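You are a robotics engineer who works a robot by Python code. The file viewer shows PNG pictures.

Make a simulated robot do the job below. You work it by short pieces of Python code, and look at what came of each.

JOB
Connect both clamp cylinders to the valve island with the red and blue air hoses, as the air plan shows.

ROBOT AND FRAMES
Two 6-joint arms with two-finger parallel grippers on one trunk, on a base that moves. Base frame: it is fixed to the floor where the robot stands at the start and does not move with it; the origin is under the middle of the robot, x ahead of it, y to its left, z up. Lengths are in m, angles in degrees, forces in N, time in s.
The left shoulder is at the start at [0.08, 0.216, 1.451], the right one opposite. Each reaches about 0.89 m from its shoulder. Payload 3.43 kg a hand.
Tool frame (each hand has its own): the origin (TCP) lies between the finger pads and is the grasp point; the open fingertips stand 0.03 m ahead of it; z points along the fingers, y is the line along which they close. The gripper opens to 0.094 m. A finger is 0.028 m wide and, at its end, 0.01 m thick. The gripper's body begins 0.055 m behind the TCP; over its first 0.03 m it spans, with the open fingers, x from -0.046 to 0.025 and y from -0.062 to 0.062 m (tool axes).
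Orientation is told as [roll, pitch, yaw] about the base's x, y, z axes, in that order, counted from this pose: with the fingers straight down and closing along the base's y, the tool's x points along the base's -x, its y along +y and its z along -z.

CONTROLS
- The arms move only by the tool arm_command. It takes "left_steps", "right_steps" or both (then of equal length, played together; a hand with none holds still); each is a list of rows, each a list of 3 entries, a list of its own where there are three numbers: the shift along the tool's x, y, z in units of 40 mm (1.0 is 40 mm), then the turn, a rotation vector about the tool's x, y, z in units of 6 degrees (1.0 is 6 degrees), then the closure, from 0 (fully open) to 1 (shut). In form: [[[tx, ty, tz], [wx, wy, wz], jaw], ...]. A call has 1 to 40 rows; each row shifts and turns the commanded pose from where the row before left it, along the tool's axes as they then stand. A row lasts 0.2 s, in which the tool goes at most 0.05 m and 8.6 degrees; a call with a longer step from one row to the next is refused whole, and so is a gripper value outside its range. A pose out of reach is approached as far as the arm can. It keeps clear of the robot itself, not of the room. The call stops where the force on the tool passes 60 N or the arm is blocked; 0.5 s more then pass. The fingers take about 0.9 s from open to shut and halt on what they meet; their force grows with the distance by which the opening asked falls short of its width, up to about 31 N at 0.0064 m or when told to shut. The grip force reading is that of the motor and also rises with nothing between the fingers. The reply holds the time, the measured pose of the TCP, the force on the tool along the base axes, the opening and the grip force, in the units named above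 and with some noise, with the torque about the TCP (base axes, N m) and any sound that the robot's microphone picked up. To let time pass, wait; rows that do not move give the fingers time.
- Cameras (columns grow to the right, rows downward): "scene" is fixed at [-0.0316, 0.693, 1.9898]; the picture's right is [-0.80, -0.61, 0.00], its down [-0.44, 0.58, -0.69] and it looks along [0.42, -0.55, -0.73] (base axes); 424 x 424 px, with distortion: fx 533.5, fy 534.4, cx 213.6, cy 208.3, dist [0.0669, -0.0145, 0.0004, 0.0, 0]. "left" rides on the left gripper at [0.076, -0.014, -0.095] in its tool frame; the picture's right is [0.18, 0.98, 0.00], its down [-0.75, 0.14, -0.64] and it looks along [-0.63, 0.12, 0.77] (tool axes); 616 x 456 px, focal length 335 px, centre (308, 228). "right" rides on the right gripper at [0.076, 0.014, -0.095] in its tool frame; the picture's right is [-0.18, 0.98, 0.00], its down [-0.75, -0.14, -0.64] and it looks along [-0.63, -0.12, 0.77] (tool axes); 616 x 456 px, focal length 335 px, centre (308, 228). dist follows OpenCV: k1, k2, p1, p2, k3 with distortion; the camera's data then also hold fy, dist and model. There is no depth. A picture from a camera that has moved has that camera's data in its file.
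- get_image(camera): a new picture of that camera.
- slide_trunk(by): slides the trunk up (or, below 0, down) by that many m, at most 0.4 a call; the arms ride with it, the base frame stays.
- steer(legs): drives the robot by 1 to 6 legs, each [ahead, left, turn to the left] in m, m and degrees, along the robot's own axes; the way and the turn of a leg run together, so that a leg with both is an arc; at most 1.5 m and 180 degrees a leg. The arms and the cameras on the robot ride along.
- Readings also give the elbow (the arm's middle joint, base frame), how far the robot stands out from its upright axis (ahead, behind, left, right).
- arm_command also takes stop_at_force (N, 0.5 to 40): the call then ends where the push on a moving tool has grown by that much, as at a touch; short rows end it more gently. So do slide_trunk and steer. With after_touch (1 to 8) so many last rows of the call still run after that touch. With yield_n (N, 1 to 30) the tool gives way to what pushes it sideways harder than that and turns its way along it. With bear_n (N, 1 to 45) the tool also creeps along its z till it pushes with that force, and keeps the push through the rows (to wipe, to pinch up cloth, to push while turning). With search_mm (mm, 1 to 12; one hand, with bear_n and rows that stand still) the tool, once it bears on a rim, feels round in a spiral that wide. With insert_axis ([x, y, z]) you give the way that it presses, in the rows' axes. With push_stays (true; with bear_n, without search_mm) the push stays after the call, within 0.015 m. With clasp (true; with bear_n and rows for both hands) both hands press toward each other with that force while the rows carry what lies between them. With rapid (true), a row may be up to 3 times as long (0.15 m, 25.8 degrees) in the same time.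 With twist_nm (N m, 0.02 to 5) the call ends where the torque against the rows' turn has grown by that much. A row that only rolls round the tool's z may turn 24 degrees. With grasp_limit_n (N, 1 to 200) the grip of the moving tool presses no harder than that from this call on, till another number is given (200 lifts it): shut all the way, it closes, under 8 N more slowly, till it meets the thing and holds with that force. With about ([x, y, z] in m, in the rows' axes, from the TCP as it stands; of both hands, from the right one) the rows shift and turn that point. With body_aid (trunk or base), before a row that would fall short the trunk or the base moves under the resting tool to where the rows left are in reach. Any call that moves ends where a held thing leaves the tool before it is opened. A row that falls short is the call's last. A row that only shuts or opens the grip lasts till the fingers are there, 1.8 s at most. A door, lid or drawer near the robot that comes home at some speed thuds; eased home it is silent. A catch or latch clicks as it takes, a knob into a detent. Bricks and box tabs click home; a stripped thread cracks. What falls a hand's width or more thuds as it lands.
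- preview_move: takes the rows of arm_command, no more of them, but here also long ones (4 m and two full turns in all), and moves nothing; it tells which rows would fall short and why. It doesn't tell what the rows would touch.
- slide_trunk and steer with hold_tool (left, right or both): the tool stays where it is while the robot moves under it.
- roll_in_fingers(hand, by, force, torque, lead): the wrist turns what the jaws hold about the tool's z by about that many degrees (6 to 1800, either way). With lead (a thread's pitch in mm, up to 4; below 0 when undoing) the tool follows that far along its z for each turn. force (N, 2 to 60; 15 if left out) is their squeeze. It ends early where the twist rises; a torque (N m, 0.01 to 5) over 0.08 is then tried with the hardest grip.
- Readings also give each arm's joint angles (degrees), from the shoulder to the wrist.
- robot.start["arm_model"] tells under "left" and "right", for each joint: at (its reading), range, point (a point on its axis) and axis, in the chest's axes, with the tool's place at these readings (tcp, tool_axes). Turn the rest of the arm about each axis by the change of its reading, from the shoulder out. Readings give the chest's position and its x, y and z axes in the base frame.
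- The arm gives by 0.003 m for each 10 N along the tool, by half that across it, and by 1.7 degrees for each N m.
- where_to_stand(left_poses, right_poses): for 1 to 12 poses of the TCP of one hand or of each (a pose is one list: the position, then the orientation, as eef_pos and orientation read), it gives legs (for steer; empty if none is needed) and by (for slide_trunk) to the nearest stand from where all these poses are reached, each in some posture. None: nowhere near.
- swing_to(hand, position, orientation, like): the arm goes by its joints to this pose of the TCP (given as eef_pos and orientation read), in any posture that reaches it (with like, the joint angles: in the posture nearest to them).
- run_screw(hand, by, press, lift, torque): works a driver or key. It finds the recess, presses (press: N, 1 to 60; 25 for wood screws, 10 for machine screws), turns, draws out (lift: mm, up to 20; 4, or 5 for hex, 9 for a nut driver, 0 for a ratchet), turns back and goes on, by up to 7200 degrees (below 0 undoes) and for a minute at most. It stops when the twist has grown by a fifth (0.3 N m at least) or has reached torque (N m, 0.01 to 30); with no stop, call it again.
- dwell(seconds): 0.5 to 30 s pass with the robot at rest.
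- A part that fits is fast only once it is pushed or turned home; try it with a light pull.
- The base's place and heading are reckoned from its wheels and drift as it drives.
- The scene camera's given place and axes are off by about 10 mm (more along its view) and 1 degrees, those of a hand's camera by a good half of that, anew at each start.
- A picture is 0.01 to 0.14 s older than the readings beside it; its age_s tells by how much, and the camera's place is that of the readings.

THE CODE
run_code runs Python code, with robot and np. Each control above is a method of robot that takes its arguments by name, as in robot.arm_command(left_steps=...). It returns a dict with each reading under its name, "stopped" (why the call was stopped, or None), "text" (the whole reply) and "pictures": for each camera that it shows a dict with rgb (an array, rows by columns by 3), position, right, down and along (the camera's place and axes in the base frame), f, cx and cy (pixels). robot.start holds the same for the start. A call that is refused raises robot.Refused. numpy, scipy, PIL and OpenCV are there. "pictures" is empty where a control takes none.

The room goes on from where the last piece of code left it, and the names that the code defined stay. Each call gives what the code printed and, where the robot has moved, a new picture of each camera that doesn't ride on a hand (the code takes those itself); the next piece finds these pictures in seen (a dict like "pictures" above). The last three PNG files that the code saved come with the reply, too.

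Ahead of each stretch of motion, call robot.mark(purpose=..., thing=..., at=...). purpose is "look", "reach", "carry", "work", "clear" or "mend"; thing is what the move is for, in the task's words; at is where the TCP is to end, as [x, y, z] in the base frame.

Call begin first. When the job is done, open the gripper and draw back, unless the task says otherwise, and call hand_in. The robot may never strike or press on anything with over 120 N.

Request:
begin()

```text
The code runs in /workdir/runs/start0.
time: 0.0
left_eef_pos: [0.5624, 0.0259, 0.9985]
left_orientation: [0.1, 0.0, 0.0]
left_ft_force: [0.7, 0.1, -0.1]
left_ft_torque: [0.01, -0.03, 0.0]
left_width: 0.0941
left_finger_force: 0.1
left_joint angles: [-21.5, 28.1, 0.0, 78.7, 0.0, -106.8, 21.5]
left_elbow: [0.2657, 0.1419, 1.1501]
right_eef_pos: [0.4642, -0.3943, 0.9986]
right_orientation: [0.0, 0.0, 0.1]
right_ft_force: [0.3, -0.2, -0.6]
right_ft_torque: [0.02, 0.0, 0.0]
right_width: 0.0939
right_finger_force: 0.2
right_joint angles: [25.0, 13.1, 0.0, 101.5, 0.0, -114.6, -25.0]
right_elbow: [0.1841, -0.2679, 1.1051]
trunk travel left (down, up): [-0.782, 0.057]
robot x, y, heading: [0.0021, -0.0022, -0.0]
stands out: [0.611, 0.332, 0.306, 0.456]
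chest position: [0.0014, -0.0004, 1.4508]
chest axes: [[1.0, 0.0, -0.0002], [0.0, 1.0, 0.0001], [0.0002, -0.0001, 1.0]]
at 0 s; pictures: scene
```

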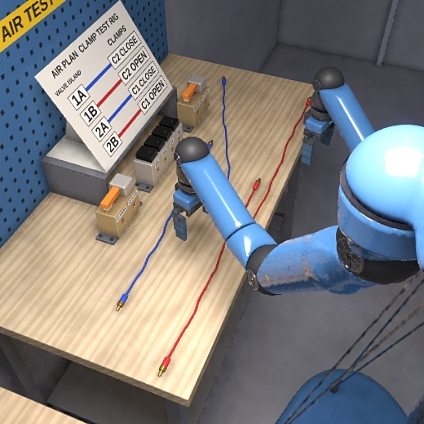

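```python
from PIL import Image
import cv2, json
print(robot.start.keys())
print(robot.start['text'] if 'text' in robot.start else '')
print(json.dumps(robot.start['arm_model'], default=str))
P={}
for c in ['scene','left','right']:
    r=robot.get_image(camera=c)
    p=r['pictures'][c]
    P[c]=p
    print(c,{k:v for k,v in p.items() if k!='rgb'})
    im=Image.fromarray(p['rgb'])
    s=3 if c=='scene' else 2
    im.resize((im.width*s,im.height*s),Image.LANCZOS).save(c+'.png')
```

```text
dict_keys(['stopped', 'text', 'time', 'left_eef_pos', 'left_orientation', 'left_ft_force', 'left_ft_torque', 'left_width', 'left_finger_force', 'left_joint angles', 'left_elbow', 'right_eef_pos', 'right_orientation', 'right_ft_force', 'right_ft_torque', 'right_width', 'right_finger_force', 'right_joint angles', 'right_elbow', 'trunk travel left (down, up)', 'robot x, y, heading', 'stands out', 'chest position', 'chest axes', 'pictures', 'arm_model'])
time: 0.0
left_eef_pos: [0.5624, 0.0259, 0.9985]
left_orientation: [0.1, 0.0, 0.0]
left_ft_force: [0.7, 0.1, -0.1]
left_ft_torque: [0.01, -0.03, 0.0]
left_width: 0.0941
left_finger_force: 0.1
left_joint angles: [-21.5, 28.1, 0.0, 78.7, 0.0, -106.8, 21.5]
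left_elbow: [0.2657, 0.1419, 1.1501]
right_eef_pos: [0.4642, -0.3943, 0.9986]
right_orientation: [0.0, 0.0, 0.1]
right_ft_force: [0.3, -0.2, -0.6]
right_ft_torque: [0.02, 0.0, 0.0]
right_width: 0.0939
right_finger_force: 0.2
right_joint angles: [25.0, 13.1, 0.0, 101.5, 0.0, -114.6, -25.0]
right_elbow: [0.1841, -0.2679, 1.1051]
trunk travel left (down, up): [-0.782, 0.057]
robot x, y, heading: [0.0021, -0.0022, -0.0]
stands out: [0.611, 0.332, 0.306, 0.456]
chest position: [0.0014, -0.0004, 1.4508]
chest axes: [[1.0, 0.0, -0.0002], [0.0, 1.0, 0.0001], [0.0002, -0.0001, 1.0]]
{"left": {"at": [-21.52, 28.06, 0.0, 78.73, 0.0, -106.79, 21.5], "range": [[-107.0, 107.0], [-66.0, 124.0], [0.0, 0.0], [2.0, 147.0], [-164.0, 164.0], [-115.0, 115.0], [-172.0, 172.0]], "point": [[0.0796, 0.2158, 0.1021], [0.0797, 0.2157, 0.0002], [0.1273, 0.197, -0.0957], [0.2687, 0.1412, -0.3022], [0.3692, 0.1016, -0.3082], [0.5615, 0.0257, -0.2458], [0.5615, 0.0257, -0.3158]], "axis": [[-0.0002, 0.0001, 1.0], [-0.3669, -0.9303, 0.0], [0.0, 0.0, 0.0], [-0.3669, -0.9303, 0.0], [-0.8905, 0.3512, -0.2892], [-0.3669, -0.9303, -0.0001], [-0.0004, 0.0001, 1.0]], "slides": [false, false, false, false, false, false, false], "tcp": [0.5616, 0.0257, -0.4508], "tool_axes": [[-1.0, 0.0003, -0.0004], [0.0003, 1.0, -0.0001], [0.0004, -0.0001, -1.0]]}, "right": {"at": [25.0, 13.09, 0.0, 101.49, -0.01, -114.59, -24.99], "range": [[-107.0, 107.0], [-66.0, 124.0], [0.0, 0.0], [2.0, 147.0], [-164.0, 164.0], [-115.0, 115.0], [-172.0, 172.0]], "point": [[0.0796, -0.2155, 0.1021], [0.0797, -0.2155, 0.0002], [0.102, -0.2259, -0.1057], [0.1868, -0.2655, -0.3444], [0.2845, -0.311, -0.3357], [0.4625, -0.394, -0.2458], [0.4625, -0.394, -0.3158]], "axis": [[0.0002, -0.0001, -1.0], [-0.4225, -0.9063, 0.0], [0.0, 0.0, 0.0], [-0.4225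, -0.9063, 0.0], [0.8241, -0.3842, 0.4163], [-0.4226, -0.9063, 0.0], [0.0002, -0.0002, -1.0]], "slides": [false, false, false, false, false, false, false], "tcp": [0.4625, -0.394, -0.4508], "tool_axes": [[-1.0, 0.0001, -0.0002], [0.0001, 1.0, -0.0002], [0.0002, -0.0002, -1.0]]}}
scene {'position': array([-0.0316,  0.693 ,  1.9898]), 'right': array([-0.7956, -0.6059,  0.    ]), 'down': array([-0.4405,  0.5785, -0.6865]), 'along': array([ 0.4159, -0.5462, -0.7271]), 'f': 533.5, 'cx': 213.6, 'cy': 208.3, 'fy': 534.4, 'dist': array([ 0.0669, -0.0145,  0.0004,  0.    ,  0.    ]), 'model': 'radial', 'age_s': 0.098}
left {'position': array([0.4859, 0.0121, 1.0954]), 'right': array([-1.834e-01,  9.831e-01,  8.000e-04]), 'down': array([0.7538, 0.1401, 0.6419]), 'along': array([ 0.631 ,  0.1184, -0.7668]), 'f': 334.9, 'cx': 308.0, 'cy': 228.0, 'age_s': 0.091}
right {'position': array([ 0.3873, -0.3784,  1.0953]), 'right': array([ 1.829e-01,  9.831e-01, -9.000e-04]), 'down': array([ 0.7542, -0.1397,  0.6416]), 'along': array([ 0.6306, -0.1179, -0.7671]), 'f': 334.9, 'cx': 308.0, 'cy': 228.0, 'age_s': 0.084}
at 0 s; pictures: scene.png, left.png, right.png
```

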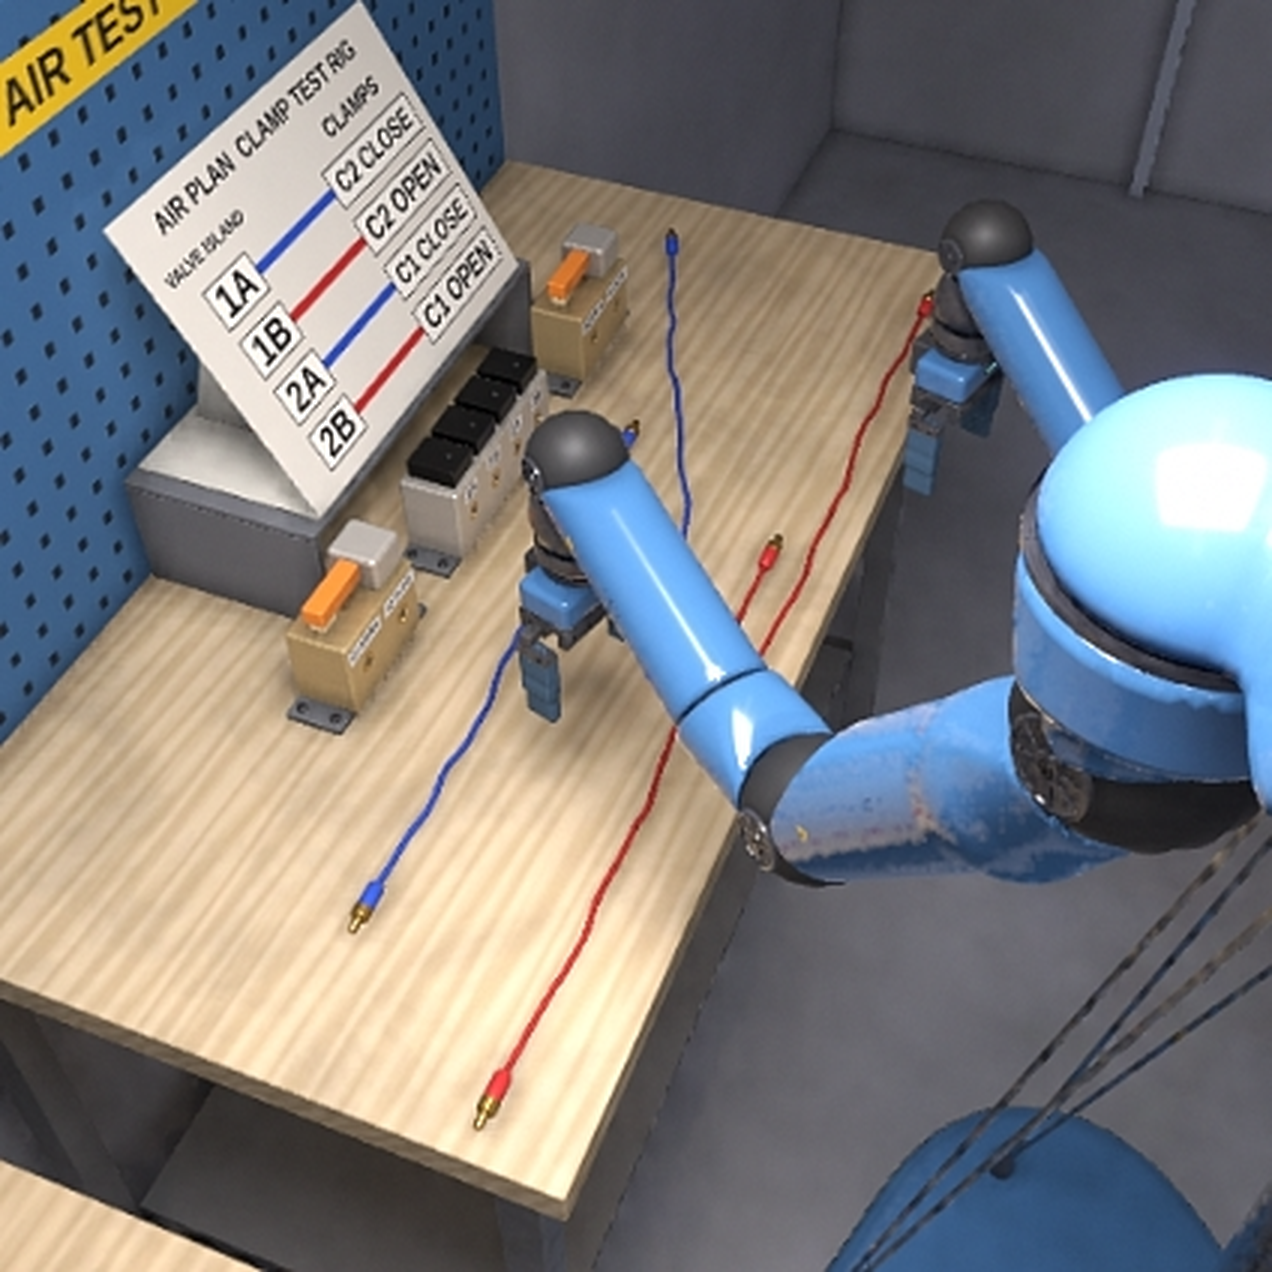

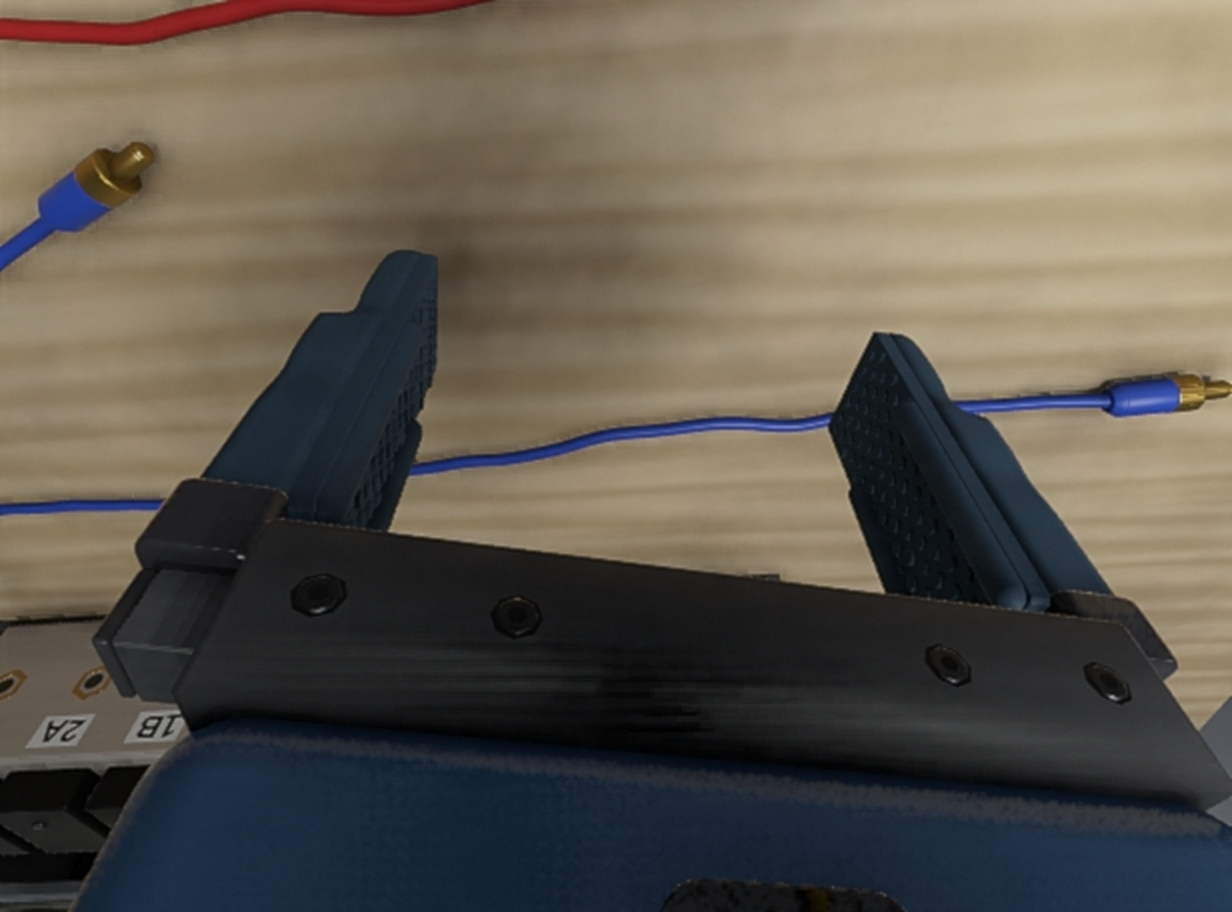

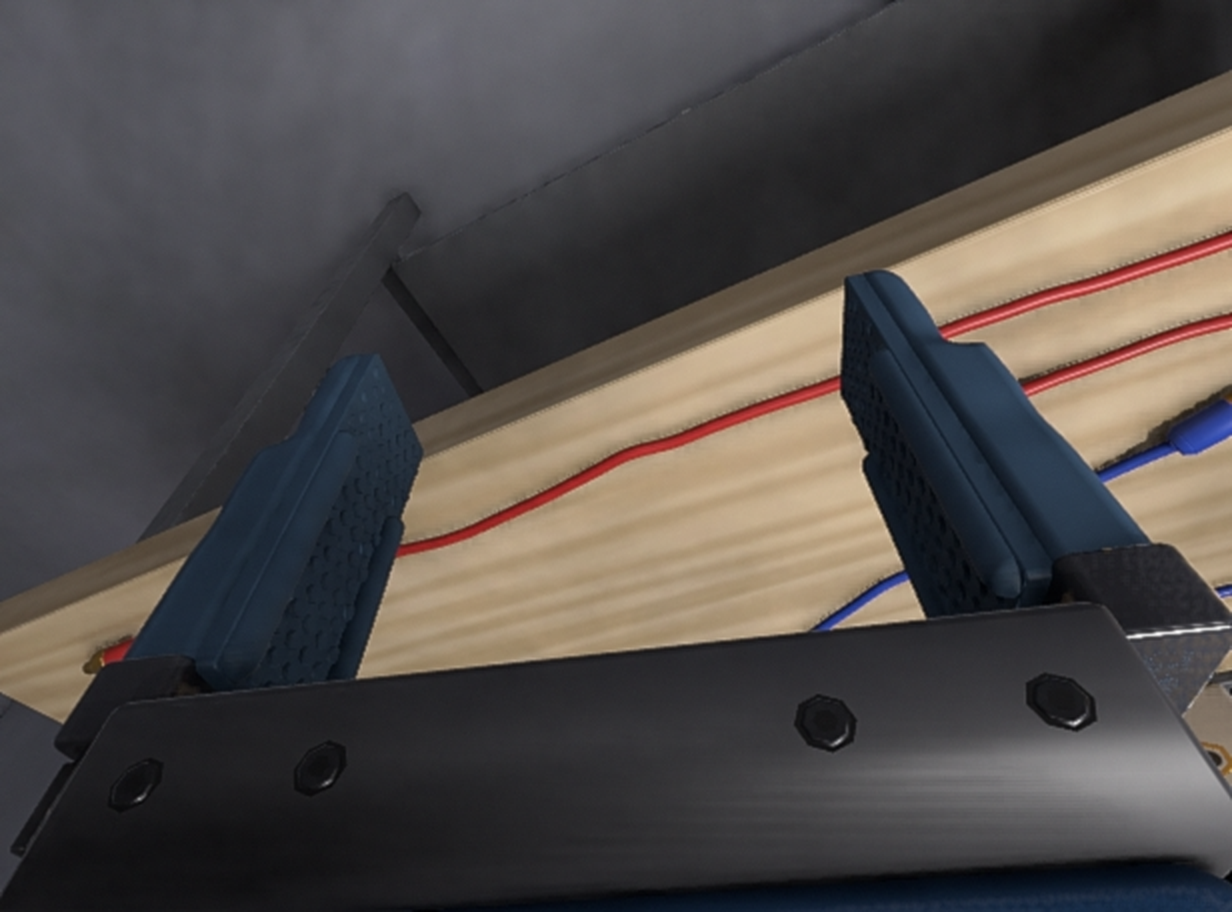

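```python
from scipy.spatial.transform import Rotation as Rot
np.set_printoptions(precision=4,suppress=True)
def ray(p,u,v):
    if 'dist' in p and p.get('dist') is not None:
        K=np.array([[p['f'],0,p['cx']],[0,p.get('fy',p['f']),p['cy']],[0,0,1]])
        x,y=cv2.undistortPoints(np.array([[[u,v]]],float),K,np.array(p['dist'],float))[0,0]
    else:
        x=(u-p['cx'])/p['f']; y=(v-p['cy'])/p['f']
    d=np.array(p['along'])+x*np.array(p['right'])+y*np.array(p['down'])
    return np.array(p['position']),d/np.linalg.norm(d)
def proj(p,X):
    X=np.atleast_2d(X)-np.array(p['position'])
    c=np.stack([X@p['right'],X@p['down'],X@p['along']],1)
    if 'dist' in p:
        K=np.array([[p['f'],0,p['cx']],[0,p.get('fy',p['f']),p['cy']],[0,0,1]])
        return cv2.projectPoints(c,np.zeros(3),np.zeros(3),K,np.array(p['dist'],float))[0][:,0]
    return np.stack([p['cx']+p['f']*c[:,0]/c[:,2],p['cy']+p['f']*c[:,1]/c[:,2]],1)
def tri(rays):
    A=np.zeros((3,3));b=np.zeros(3)
    for o,d in rays:
        M=np.eye(3)-np.outer(d,d);A+=M;b+=M@o
    X=np.linalg.solve(A,b)
    return X,[float(np.linalg.norm(np.cross(X-o,d))) for o,d in rays]
def onz(p,u,v,z):
    o,d=ray(p,u,v); return o+d*(z-o[2])/d[2]
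def avg(c,n=8):
    ps=[robot.get_image(camera=c)['pictures'][c] for i in range(n)]
    p=dict(ps[-1]); p['rgb']=np.mean([q['rgb'].astype(float) for q in ps],0).round().astype(np.uint8)
    for k in ['position','right','down','along']:
        p[k]=np.mean([q[k] for q in ps],0)
    return p
def crop(p,x0,y0,x1,y1,s,name,grid=20):
    im=Image.fromarray(p['rgb'][y0:y1,x0:x1]).resize(((x1-x0)*s,(y1-y0)*s),Image.BICUBIC)
    a=np.array(im)
    if grid:
        for x in range((x0//grid+1)*grid,x1,grid):
            X=int((x-x0+0.5)*s); cv2.line(a,(X,0),(X,10),(255,255,0),1); cv2.putText(a,str(x),(X-12,22),0,0.4,(255,255,0),1)
        for y in range((y0//grid+1)*grid,y1,grid):
            Y=int((y-y0+0.5)*s); cv2.line(a,(0,Y),(10,Y),(255,255,0),1); cv2.putText(a,str(y),(12,Y+4),0,0.4,(255,255,0),1)
    if name: Image.fromarray(a).save(name)
    return a
S0=avg('scene',12); L0=avg('left',4); R0=avg('right',4)
crop(S0,80,70,240,250,7,'a.png')
print(tri([ray(S0,124,298),ray(L0,573,198)]))
print(tri([ray(S0,308.5,102),ray(R0,60,325)]))
print(tri([ray(L0,37,100),ray(R0,600,213)]))
```

```text
(array([0.5919, 0.2366, 0.8861]), [0.00026614966849487304, 0.0002661496684946261])
(array([ 0.6307, -0.6945,  0.9045]), [0.014265456290150066, 0.014265456290150016])
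(array([ 0.6044, -0.16  ,  0.8606]), [0.004306227009037698, 0.004306227009037657])
at 0 s; pictures: a.png
```

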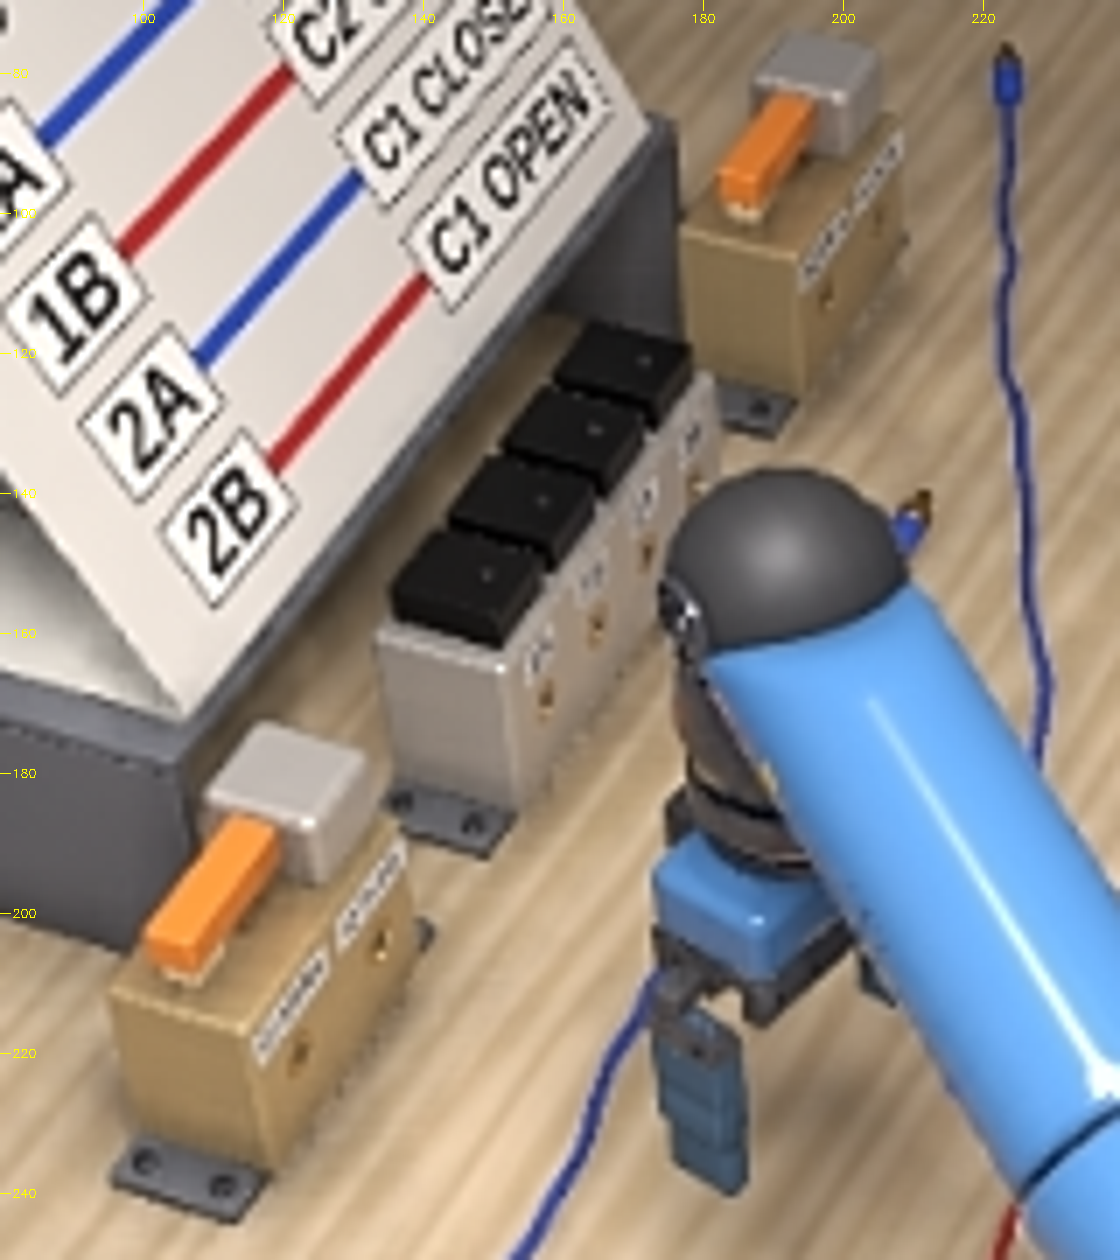

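```python
def topmap(p,z,x0=0.3,x1=1.1,y0=-0.85,y1=0.55,res=0.001,name=None,g=0.1):
    xs=np.arange(x1,x0,-res); ys=np.arange(y1,y0,-res)
    X,Y=np.meshgrid(xs,ys,indexing='ij')
    pts=np.stack([X.ravel(),Y.ravel(),np.full(X.size,z)],1)
    c=pts-p['position']; cz=c@p['along']
    x=c@p['right']/cz; y=c@p['down']/cz
    if 'dist' in p:
        r2=x*x+y*y;k=p['dist'];fac=1+k[0]*r2+k[1]*r2*r2
        x,y=x*fac+2*k[2]*x*y, y*fac+k[2]*(r2+2*y*y)
    u=p['cx']+p['f']*x; v=p['cy']+p.get('fy',p['f'])*y
    u[cz<0]=-10
    a=cv2.remap(p['rgb'],u.reshape(X.shape).astype(np.float32),v.reshape(X.shape).astype(np.float32),cv2.INTER_CUBIC)
    for gx in np.arange(np.ceil(x0/g)*g,x1,g):
        r=int(round((x1-gx)/res)); a[r:r+1,::3]=(0,255,0); cv2.putText(a,'%.2f'%gx,(2,r-2),0,0.45,(255,255,0),1)
    for gy in np.arange(np.ceil(y0/g)*g,y1,g):
        r=int(round((y1-gy)/res)); a[::3,r:r+1]=(0,255,0); cv2.putText(a,'%.2f'%gy,(r+2,12),0,0.45,(255,255,0),1)
    if name: Image.fromarray(a).save(name)
    return a
topmap(S0,0.875,name='a.png');topmap(L0,0.875,name='b.png');topmap(R0,0.875,name='c.png');
```

```text
at 0 s; pictures: a.png, b.png, c.png
```

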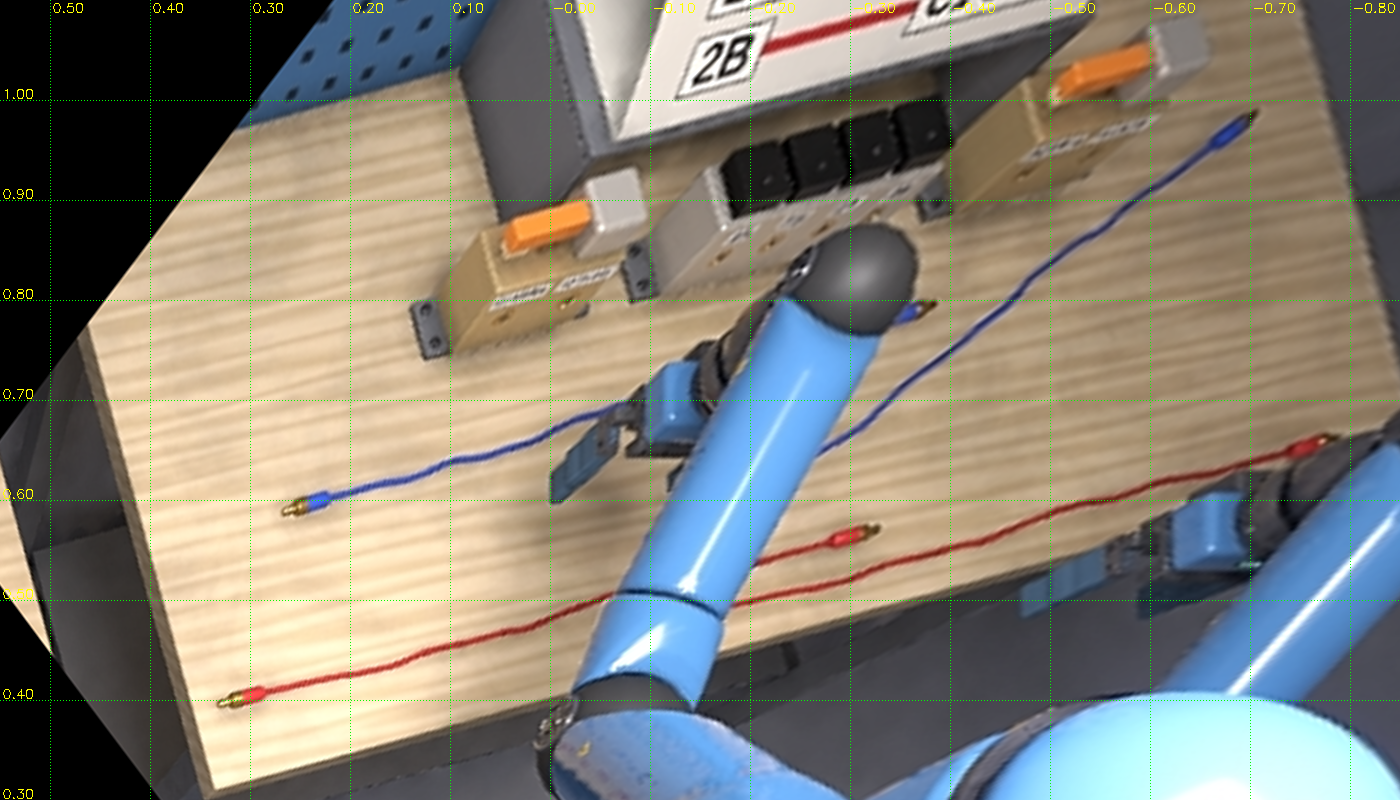

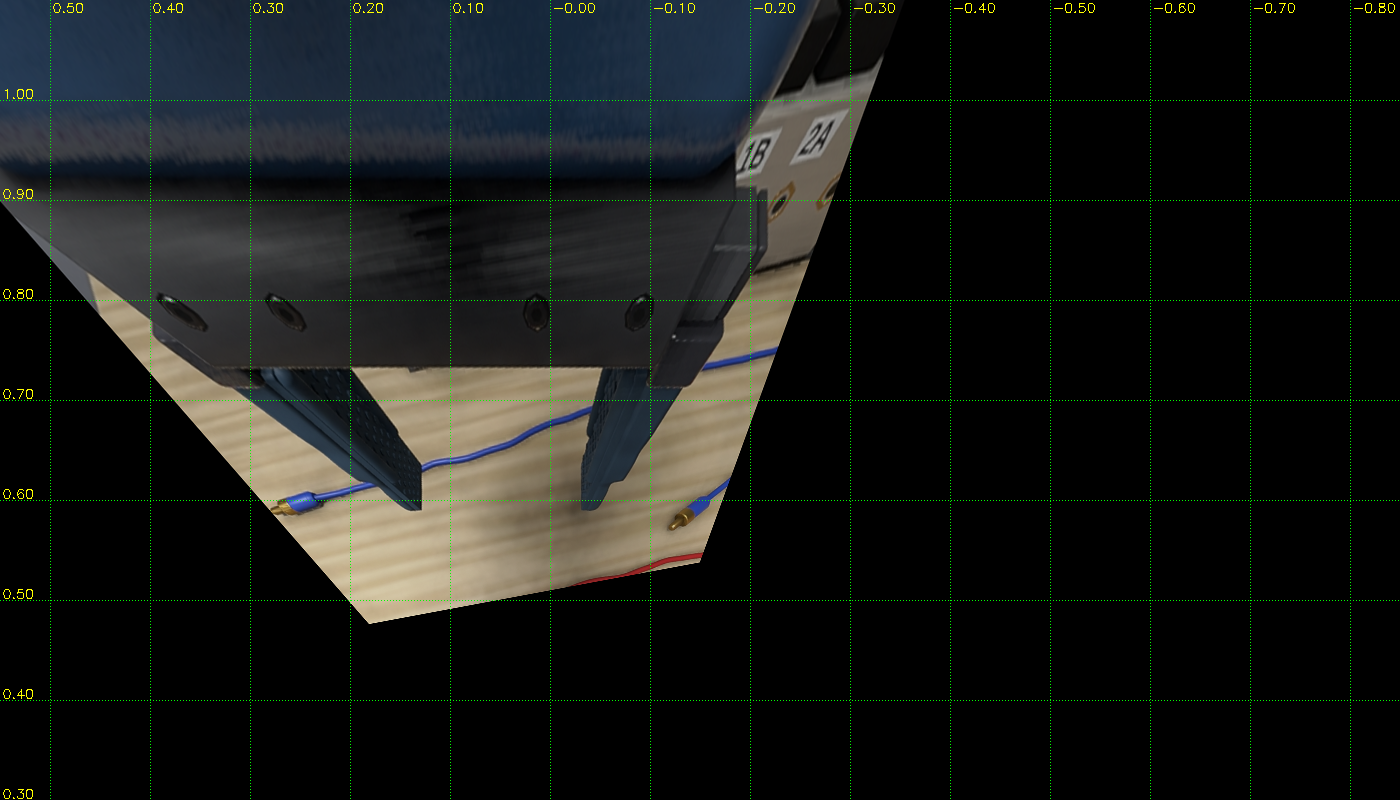

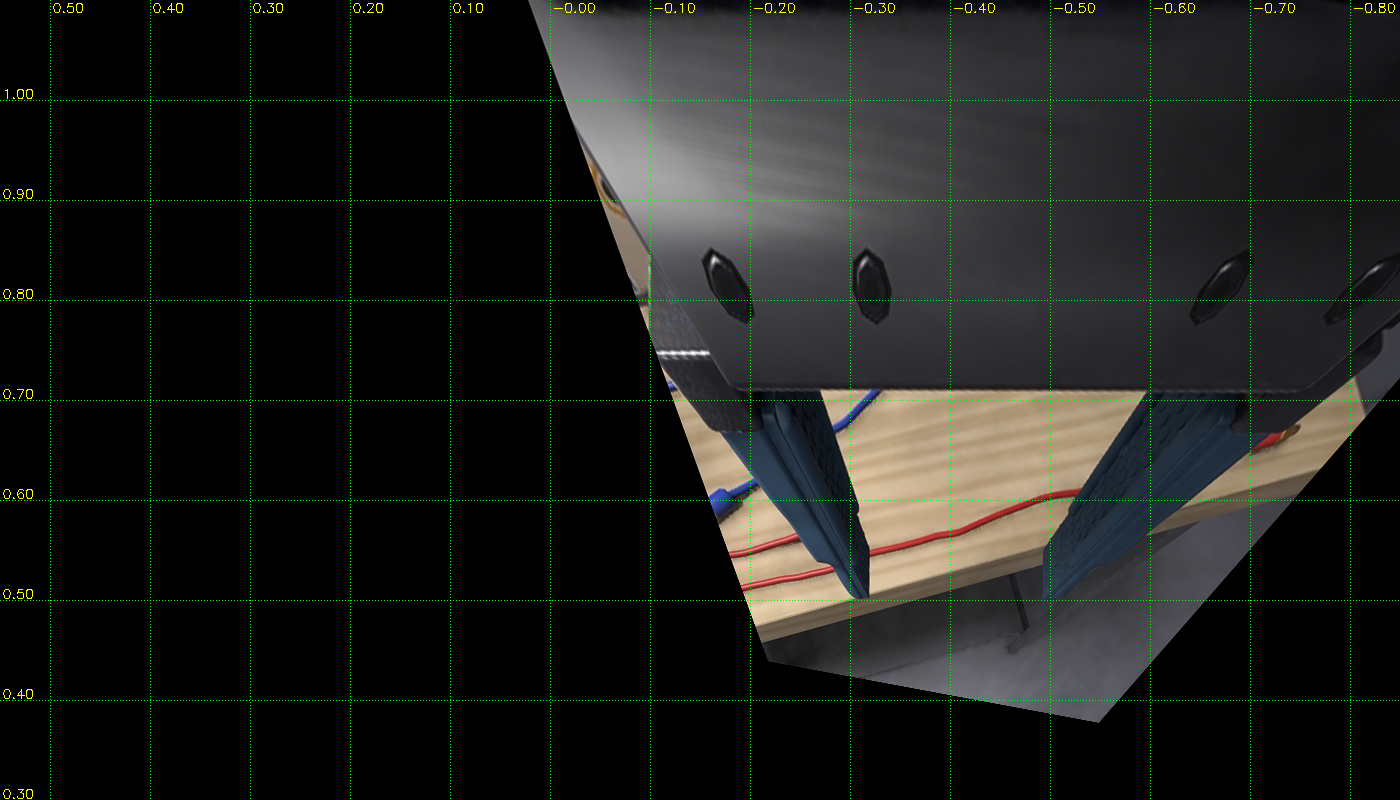

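```python
from scipy.optimize import least_squares
AM=robot.start['arm_model']
R_DOWN=np.diag([-1.,1,-1])
def R_of(o): return Rot.from_euler('xyz',o,degrees=True).as_matrix()@R_DOWN
def o_of(R): return Rot.from_matrix(R@R_DOWN.T).as_euler('xyz',degrees=True)
def fk(h,q):
    m=AM[h]; R=np.eye(3); t=np.zeros(3); pts=[]
    for i in range(7):
        ax=np.array(m['axis'][i]); pt=np.array(m['point'][i])
        pts.append(R@pt+t)
        if np.linalg.norm(ax)<.5: continue
        Ri=Rot.from_rotvec(ax/np.linalg.norm(ax)*np.radians(q[i]-m['at'][i])).as_matrix()
        t=t+R@(pt-Ri@pt); R=R@Ri
    return R@np.array(m['tcp'])+t, R@np.array(m['tool_axes']).T, pts
IDX=[0,1,3,4,5,6]
def ik(h,pos,R,q0=None,lim=True):
    m=AM[h]; q0=np.array(m['at'] if q0 is None else q0,float)
    rg=np.array(m['range'])[IDX]
    def f(x):
        q=np.zeros(7);q[IDX]=x
        p,Rr,_=fk(h,q)
        return np.r_[(p-pos)*10,Rot.from_matrix(Rr@R.T).as_rotvec()]
    s=least_squares(f,np.clip(q0[IDX],rg[:,0]+.01,rg[:,1]-.01),bounds=(rg[:,0],rg[:,1]) if lim else (-np.inf,np.inf))
    q=np.zeros(7);q[IDX]=s.x
    return q,np.linalg.norm(s.fun[:3])/10,np.degrees(np.linalg.norm(s.fun[3:]))
def Rz(a): return Rot.from_euler('z',a,degrees=True).as_matrix()
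def Rg(yaw,tilt): return Rz(yaw)@Rot.from_euler('y',-tilt,degrees=True).as_matrix()@R_DOWN
print(Rg(0,25))
# table edges
for uv in [(188.5,400),(310,87)]:
    print(onz(S0,*uv,0.87))
crop(S0,0,300,212,424,6,'a.png')
crop(L0,0,40,140,160,8,'b.png')
crop(L0,0,290,140,410,8,'c.png')
```

```text
[[-0.9063  0.      0.4226]
 [ 0.      1.      0.    ]
 [-0.4226  0.     -0.9063]]
[0.3101 0.333  0.87  ]
[ 0.6973 -0.845   0.87  ]
at 0 s; pictures: a.png, b.png, c.png
```

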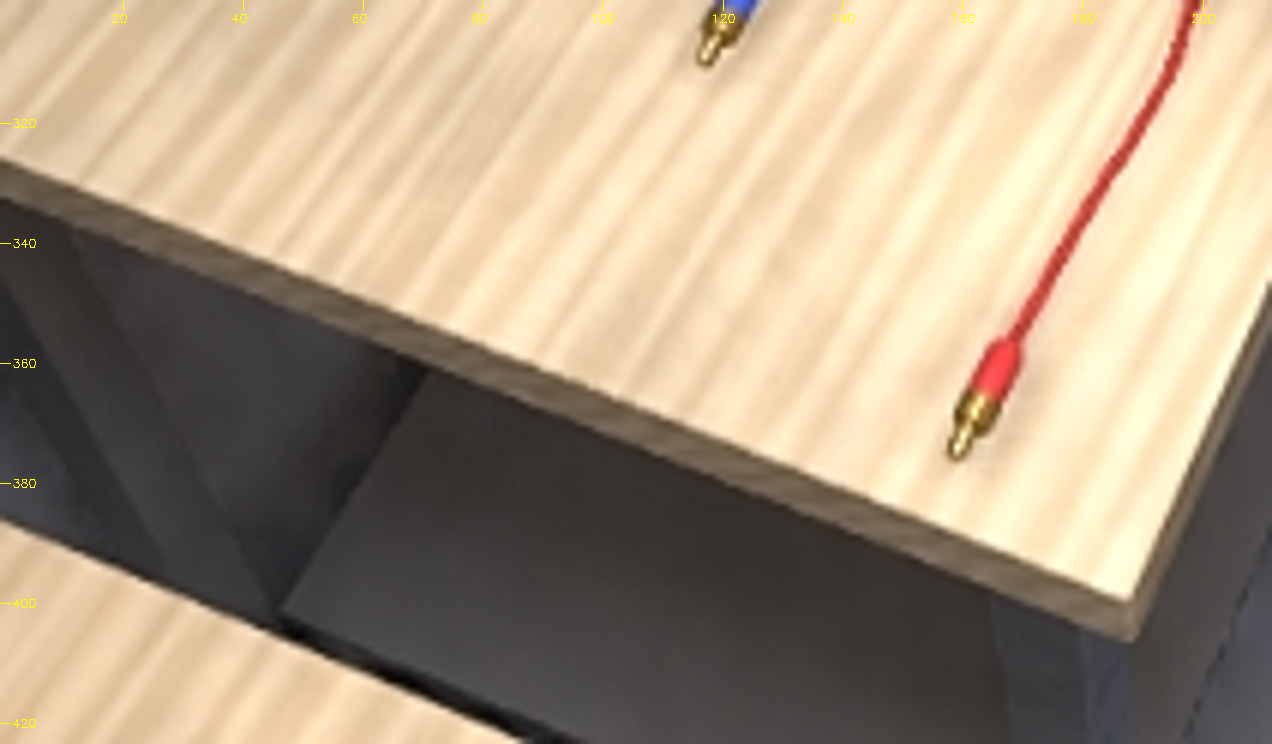

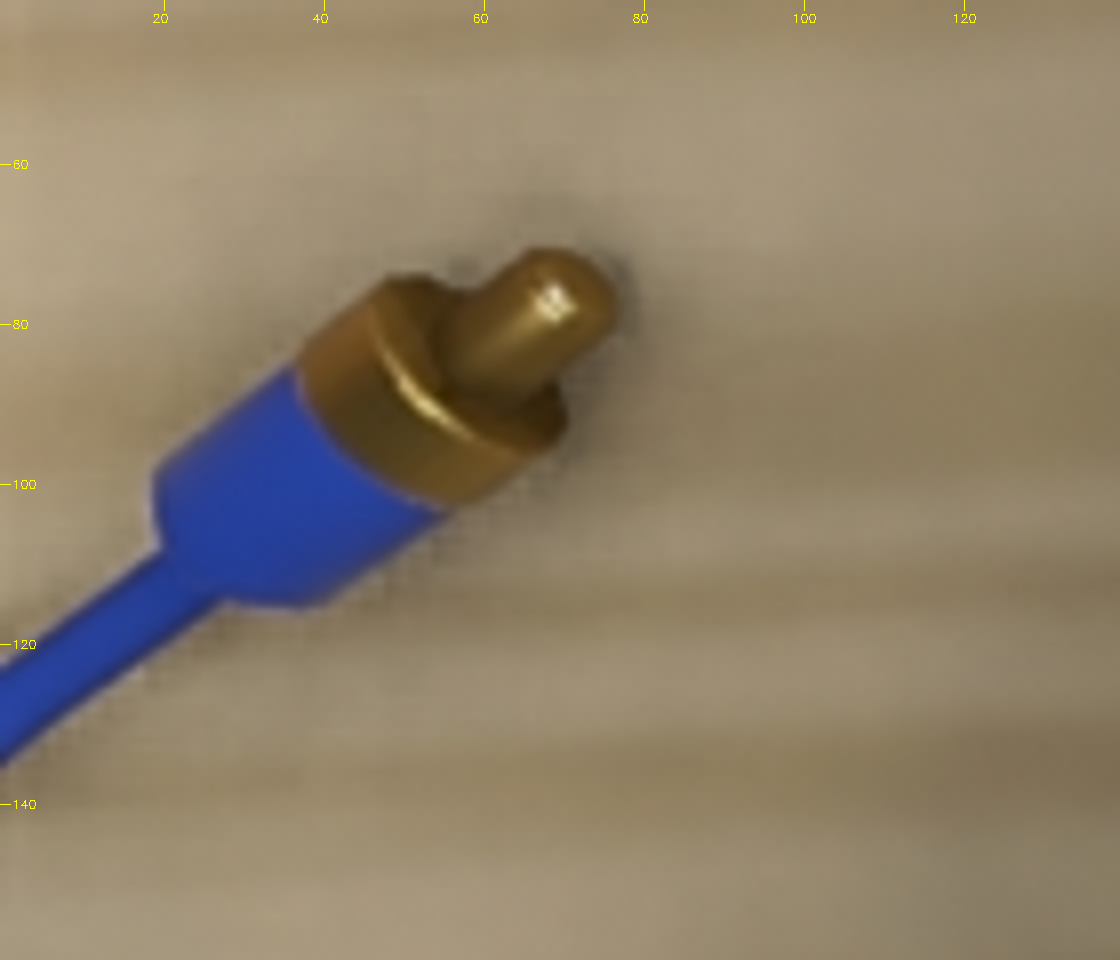

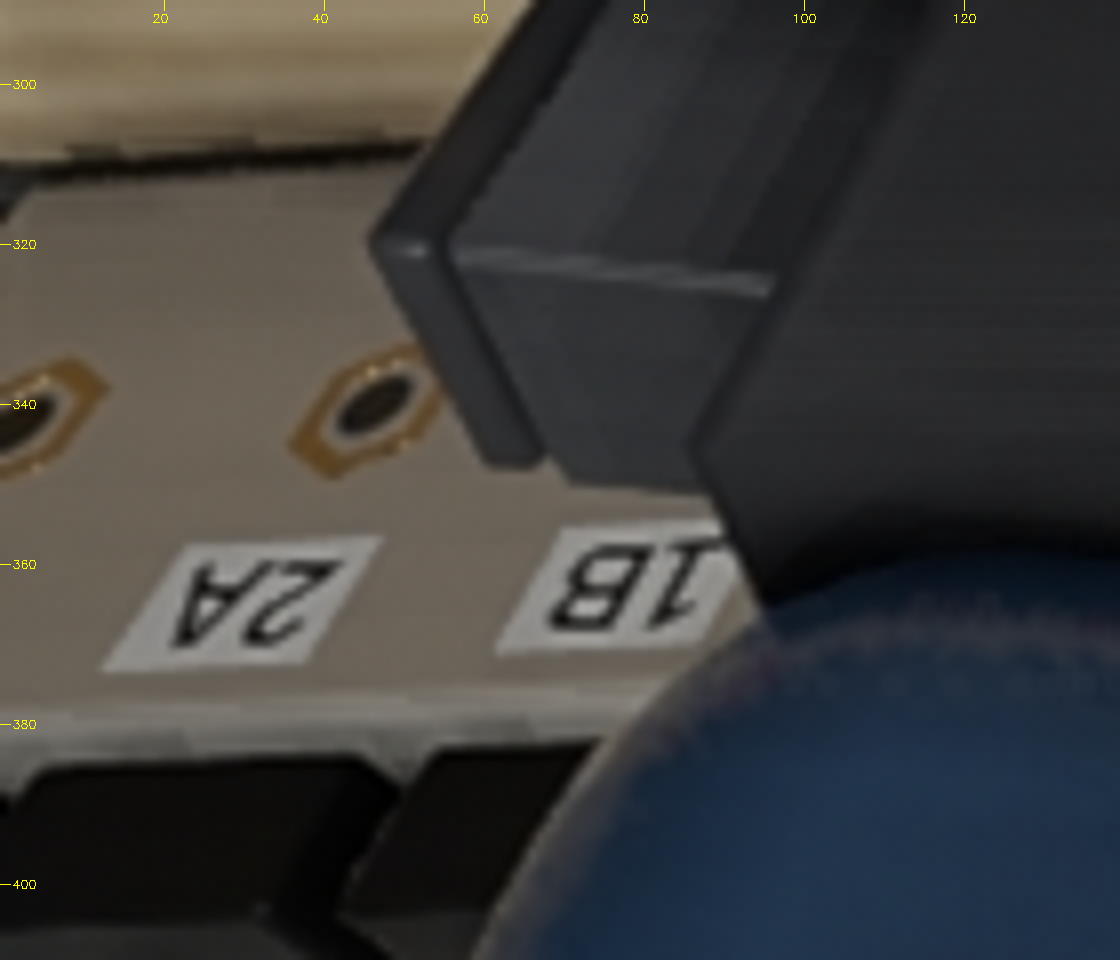

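```python
TH=15.5
def nt(X,TH=TH): return Rz(-TH)@np.array(X)
X,e=tri([ray(L0,46.5,339.5),ray(S0,172,148.5)]); print('2A',X,e,nt(X))
n0=nt(X)[0]
def onn(p,u,v,n0,TH=TH):
    o,d=ray(p,u,v); N=Rz(TH)[:,0]; return o+d*(n0-o@N)/(d@N)
for k,uv in dict(L1=(122.3,220),L2=(133.5,204),a1=(157.3,169),b1=(164.7,158.7),a2=(172,148.5),b2=(179,138.7),R1=(197.3,111.7),R2=(204.7,101)).items():
    X=onn(S0,*uv,n0); print(k,X,nt(X))
for k,uv in dict(valvetop=(151.5,164),sol=(151,156.5),clamptop=(114,216),grey=(123.5,187),valvefoot=(153.5,185.5),clampfoot=(118.5,235.5)).items():
    X=onn(S0,*uv,n0); print(k,X,nt(X))
plugs=dict(BAl=(0.597,0.24,105),BAr=(0.788,-0.365,-72),BBl=(0.592,-0.145,127),BBr=(0.968,-0.678,-55),RAl=(0.405,0.30,104),RAr=(0.563,-0.30,-76),RBl=(0.48,-0.14,105),RBr=(0.655,-0.75,-74))
for k,v in plugs.items(): print(k,nt([v[0],v[1],0]),v[2]-TH)
```

```text
2A [ 0.8308 -0.2091  0.9186] [0.020286361147459145, 0.02028636114745908] [ 0.7447 -0.4236  0.9186]
L1 [0.7533 0.0703 0.9154] [ 0.7447 -0.1336  0.9154]
L2 [0.7706 0.008  0.9152] [ 0.7447 -0.1983  0.9152]
a1 [ 0.8112 -0.1382  0.9181] [ 0.7447 -0.35    0.9181]
b1 [ 0.8248 -0.1873  0.917 ] [ 0.7447 -0.4009  0.917 ]
a2 [ 0.8388 -0.2378  0.9159] [ 0.7447 -0.4533  0.9159]
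b2 [ 0.8528 -0.2883  0.9148] [ 0.7447 -0.5057  0.9148]
R1 [ 0.8924 -0.4309  0.9171] [ 0.7447 -0.6537  0.9171]
R2 [ 0.9096 -0.4931  0.9172] [ 0.7447 -0.7182  0.9172]
valvetop [ 0.8032 -0.1093  0.9629] [ 0.7447 -0.3199  0.9629]
sol [ 0.8037 -0.1112  0.9897] [ 0.7447 -0.3219  0.9897]
clamptop [0.7447 0.1014 0.9641] [ 0.7447 -0.1013  0.9641]
grey [0.7617 0.0401 1.0116] [ 0.7447 -0.165   1.0116]
valvefoot [ 0.8025 -0.1068  0.8795] [ 0.7447 -0.3173  0.8795]
clampfoot [0.7454 0.0989 0.8832] [ 0.7447 -0.1039  0.8832]
BAl [0.6394 0.0717 0.    ] 89.5
BAr [ 0.6618 -0.5623  0.    ] -87.5
BBl [ 0.5317 -0.2979  0.    ] 111.5
BBr [ 0.7516 -0.912   0.    ] -70.5
RAl [0.4704 0.1809 0.    ] 88.5
RAr [ 0.4624 -0.4395  0.    ] -91.5
RBl [ 0.4251 -0.2632  0.    ] 89.5
RBr [ 0.4307 -0.8978  0.    ] -89.5
at 0 s; pictures: none, as the robot has not moved
```

```python
PL=dict(BAl=('left',0.64,0.08,90),BAr=('right',0.66,-0.535,-88),BBl=('left',0.53,-0.28,111),BBr=('right',0.75,-0.88,-70),RAl=('left',0.47,0.19,89),RAr=('right',0.465,-0.42,-91),RBl=('left',0.43,-0.25,90),RBr=('right',0.435,-0.87,-90))
PO=dict(L1=('left',0.715,-0.115,0),L2=('left',0.715,-0.18,0),a1=('left',0.715,-0.325,0),b1=('left',0.715,-0.375,0),a2=('right',0.715,-0.425,0),b2=('right',0.715,-0.475,0),R1=('right',0.715,-0.62,0),R2=('right',0.715,-0.685,0))
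def test(nb,tb,zc,tilt,D,zz):
    for k,(h,n,t,yaw) in D.items():
        R=Rg(yaw,tilt); pos=np.array([n-nb,t-tb,zz-zc])-0.024*R[:,2]
        q0=np.array(AM[h]['at']); 
        best=None
        for d in [0,yaw,-yaw]:
            q1=q0.copy(); q1[6]+=d
            s=ik(h,pos,R,q1)
            if best is None or s[1]+s[2]/500<best[1]+best[2]/500-1e-5: best=s
        q,ep,er=best
        print('  ',k,q.round(0),'%.3f %.1f'%(ep,er))
for nb,tb,zc,tilt in [(0.03,-0.40,1.45,25),(0.05,-0.42,1.38,25),(0.05,-0.42,1.50,25)]:
    print(nb,tb,zc,tilt); test(nb,tb,zc,tilt,PL,0.88); test(nb,tb,zc,tilt,PO,0.917)
```

```text
0.03 -0.4 1.45 25
   BAl [ 18.  38.   0.  40. -25. -72.  79.] 0.000 0.0
   BAr [-18.  46.   0.  25. -24. -80. 112.] 0.000 0.0
   BBl [ -22.   23.    0.   66.  -19. -106.  131.] 0.000 0.0
   BBr [ 17.  52.   0.  12. -24. -40.  66.] 0.017 11.4
   RAl [ 38.  16.   0.  76. -20. -77.  53.] 0.000 0.0
   RAr [ -39.   17.    0.   74.  -20. -107.  127.] 0.000 0.0
   RBl [ -27.    0.    0.   96.  -23. -107.  112.] 0.000 0.0
   RBr [ 26.   1.   0.  96. -22. -85.  64.] 0.000 0.0
   L1 [  8.  26.   0.  67.   4. -69.  -8.] 0.000 0.0
   L2 [  0.  25.   0.  69.   0. -69.  -1.] 0.000 0.0
   a1 [-15.  29.   0.  63.  -7. -68.  17.] 0.000 0.0
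   b1 [-21.  32.   0.  57.  -9. -66.  23.] 0.000 0.0
   a2 [-21.  32.   0.  57.  -9. -66.  23.] 0.000 0.0
   b2 [-15.  29.   0.  63.  -7. -68.  17.] 0.000 0.0
   R1 [  1.  25.   0.  69.   0. -69.  -1.] 0.000 0.0
   R2 [  8.  26.   0.  67.   4. -69.  -8.] 0.000 0.0
0.05 -0.42 1.38 25
   BAl [ 20.  32.   0.  64. -23. -87.  69.] 0.000 0.0
   BAr [ -21.   36.    0.   57.  -24. -100.  106.] 0.000 0.0
   BBl [ -21.   15.    0.   90.  -22. -115.  124.] 0.004 5.6
   BBr [ 15.  49.   0.  32. -22. -68.  61.] 0.000 0.0
   RAl [ 41.  16.   0.  89. -18. -88.  46.] 0.000 0.0
   RAr [ -43.   14.    0.   92.  -22. -115.  126.] 0.005 7.0
   RBl [ -26.   -4.    0.  114.  -26. -115.  105.] 0.002 3.3
   RBr [ 24.  -2.   0. 112. -23. -98.  60.] 0.000 0.0
   L1 [ 10.  24.   0.  83.   4. -83. -10.] 0.000 0.0
   L2 [  3.  23.   0.  85.   1. -83.  -3.] 0.000 0.0
   a1 [-14.  25.   0.  81.  -6. -82.  13.] 0.000 0.0
   b1 [-19.  28.   0.  78.  -8. -82.  19.] 0.000 0.0
   a2 [-23.  30.   0.  73. -10. -81.  23.] 0.000 0.0
   b2 [-18.  27.   0.  78.  -8. -82.  18.] 0.000 0.0
   R1 [ -2.  23.   0.  85.  -1. -83.   2.] 0.000 0.0
   R2 [  6.  23.   0.  85.   2. -83.  -6.] 0.000 0.0
0.05 -0.42 1.5 25
   BAl [ 20.  43.   0.  20. -28. -58.  84.] 0.000 0.0
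   BAr [-20.  48.   0.  12. -25. -67. 119.] 0.003 3.3
   BBl [-21.  20.   0.  62. -19. -98. 132.] 0.000 0.0
   BBr [ 16.  47.   0.  12. -26. -35.  69.] 0.022 12.8
   RAl [ 41.  17.   0.  66. -20. -67.  53.] 0.000 0.0
   RAr [-43.  18.   0.  64. -18. -99. 134.] 0.000 0.0
   RBl [-25.  -3.   0.  91. -23. -98. 114.] 0.000 0.0
   RBr [ 24.  -3.   0.  91. -23. -78.  69.] 0.000 0.0
   L1 [ 10.  24.   0.  62.   5. -61. -12.] 0.000 0.0
   L2 [  3.  23.   0.  64.   1. -62.  -3.] 0.000 0.0
   a1 [-14.  26.   0.  59.  -7. -61.  16.] 0.000 0.0
   b1 [-19.  29.   0.  54.  -9. -60.  22.] 0.000 0.0
   a2 [-23.  32.   0.  48. -11. -58.  27.] 0.000 0.0
   b2 [-18.  28.   0.  55.  -9. -60.  21.] 0.000 0.0
   R1 [ -2.  23.   0.  64.  -1. -62.   2.] 0.000 0.0
   R2 [  6.  23.   0.  63.   3. -62.  -7.] 0.000 0.0
at 0 s; pictures: none, as the robot has not moved
```

```python
for nb,tb,zc,tilt in [(0.04,-0.45,1.45,25),(0.04,-0.45,1.43,25),(0.04,-0.47,1.45,25)]:
    print(nb,tb,zc,tilt); test(nb,tb,zc,tilt,PL,0.88); test(nb,tb,zc,tilt,PO,0.917)
crop(R0,400,60,616,260,5,'a.png')
crop(L0,230,120,616,330,3,'b.png')
```

```text
0.04 -0.45 1.45 25
   BAl [ 23.  41.   0.  35. -25. -68.  75.] 0.000 0.0
   BAr [-23.  52.   0.  12. -24. -75. 119.] 0.001 0.6
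   BBl [ -17.   18.    0.   73.  -20. -106.  125.] 0.000 0.0
   BBr [ 12.  52.   0.  12. -26. -47.  71.] 0.009 6.7
   RAl [ 43.  20.   0.  70. -18. -73.  49.] 0.000 0.0
   RAr [ -45.   22.    0.   67.  -18. -107.  133.] 0.000 0.0
   RBl [ -20.   -4.    0.  101.  -24. -105.  105.] 0.000 0.0
   RBr [ 19.  -4.   0. 101. -24. -88.  70.] 0.000 0.0
   L1 [ 13.  26.   0.  67.   6. -69. -14.] 0.000 0.0
   L2 [  6.  24.   0.  71.   3. -70.  -7.] 0.000 0.0
   a1 [-10.  25.   0.  69.  -5. -70.  11.] 0.000 0.0
   b1 [-16.  27.   0.  66.  -7. -69.  17.] 0.000 0.0
   a2 [-26.  35.   0.  53. -12. -65.  29.] 0.000 0.0
   b2 [-21.  30.   0.  60.  -9. -68.  23.] 0.000 0.0
   R1 [ -5.  24.   0.  71.  -2. -70.   6.] 0.000 0.0
   R2 [  2.  24.   0.  71.   1. -70.  -2.] 0.000 0.0
0.04 -0.45 1.43 25
   BAl [ 23.  39.   0.  43. -24. -73.  73.] 0.000 0.0
   BAr [-23.  46.   0.  30. -23. -85. 115.] 0.000 0.0
   BBl [ -17.   18.    0.   77.  -21. -110.  123.] 0.000 0.0
   BBr [ 12.  54.   0.  12. -25. -52.  70.] 0.005 4.0
   RAl [ 43.  20.   0.  74. -18. -77.  47.] 0.000 0.0
   RAr [ -45.   22.    0.   71.  -18. -111.  132.] 0.000 0.0
   RBl [ -20.   -4.    0.  105.  -25. -108.  104.] 0.000 0.0
   RBr [ 19.  -4.   0. 104. -24. -92.  69.] 0.000 0.0
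   L1 [ 13.  26.   0.  71.   6. -73. -14.] 0.000 0.0
   L2 [  6.  24.   0.  74.   3. -74.  -6.] 0.000 0.0
   a1 [-10.  25.   0.  73.  -5. -73.  11.] 0.000 0.0
   b1 [-16.  27.   0.  70.  -7. -73.  16.] 0.000 0.0
   a2 [-26.  34.   0.  57. -11. -69.  28.] 0.000 0.0
   b2 [-21.  30.   0.  65.  -9. -71.  22.] 0.000 0.0
   R1 [ -5.  24.   0.  75.  -2. -74.   5.] 0.000 0.0
   R2 [  2.  24.   0.  75.   1. -74.  -2.] 0.000 0.0
0.04 -0.47 1.45 25
   BAl [ 25.  44.   0.  29. -25. -64.  75.] 0.000 0.0
   BAr [-25.  52.   0.  12. -24. -74. 121.] 0.002 2.2
   BBl [ -15.   17.    0.   75.  -21. -106.  122.] 0.000 0.0
   BBr [ 11.  52.   0.  12. -26. -49.  73.] 0.007 5.8
   RAl [ 45.  23.   0.  66. -18. -71.  47.] 0.000 0.0
   RAr [ -46.   25.    0.   63.  -17. -106.  135.] 0.000 0.0
   RBl [ -17.   -5.    0.  102.  -25. -103.  102.] 0.000 0.0
   RBr [ 16.  -5.   0. 102. -24. -90.  73.] 0.000 0.0
   L1 [ 16.  27.   0.  66.   7. -69. -17.] 0.000 0.0
   L2 [  8.  25.   0.  70.   4. -70.  -9.] 0.000 0.0
   a1 [ -8.  24.   0.  70.  -4. -70.   9.] 0.000 0.0
   b1 [-14.  26.   0.  67.  -6. -69.  15.] 0.000 0.0
   a2 [-28.  37.   0.  49. -13. -64.  31.] 0.000 0.0
   b2 [-23.  32.   0.  58. -10. -67.  25.] 0.000 0.0
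   R1 [ -7.  24.   0.  70.  -3. -70.   8.] 0.000 0.0
   R2 [ -0.  24.   0.  72.  -0. -70.   0.] 0.000 0.0
at 0 s; pictures: a.png, b.png
```

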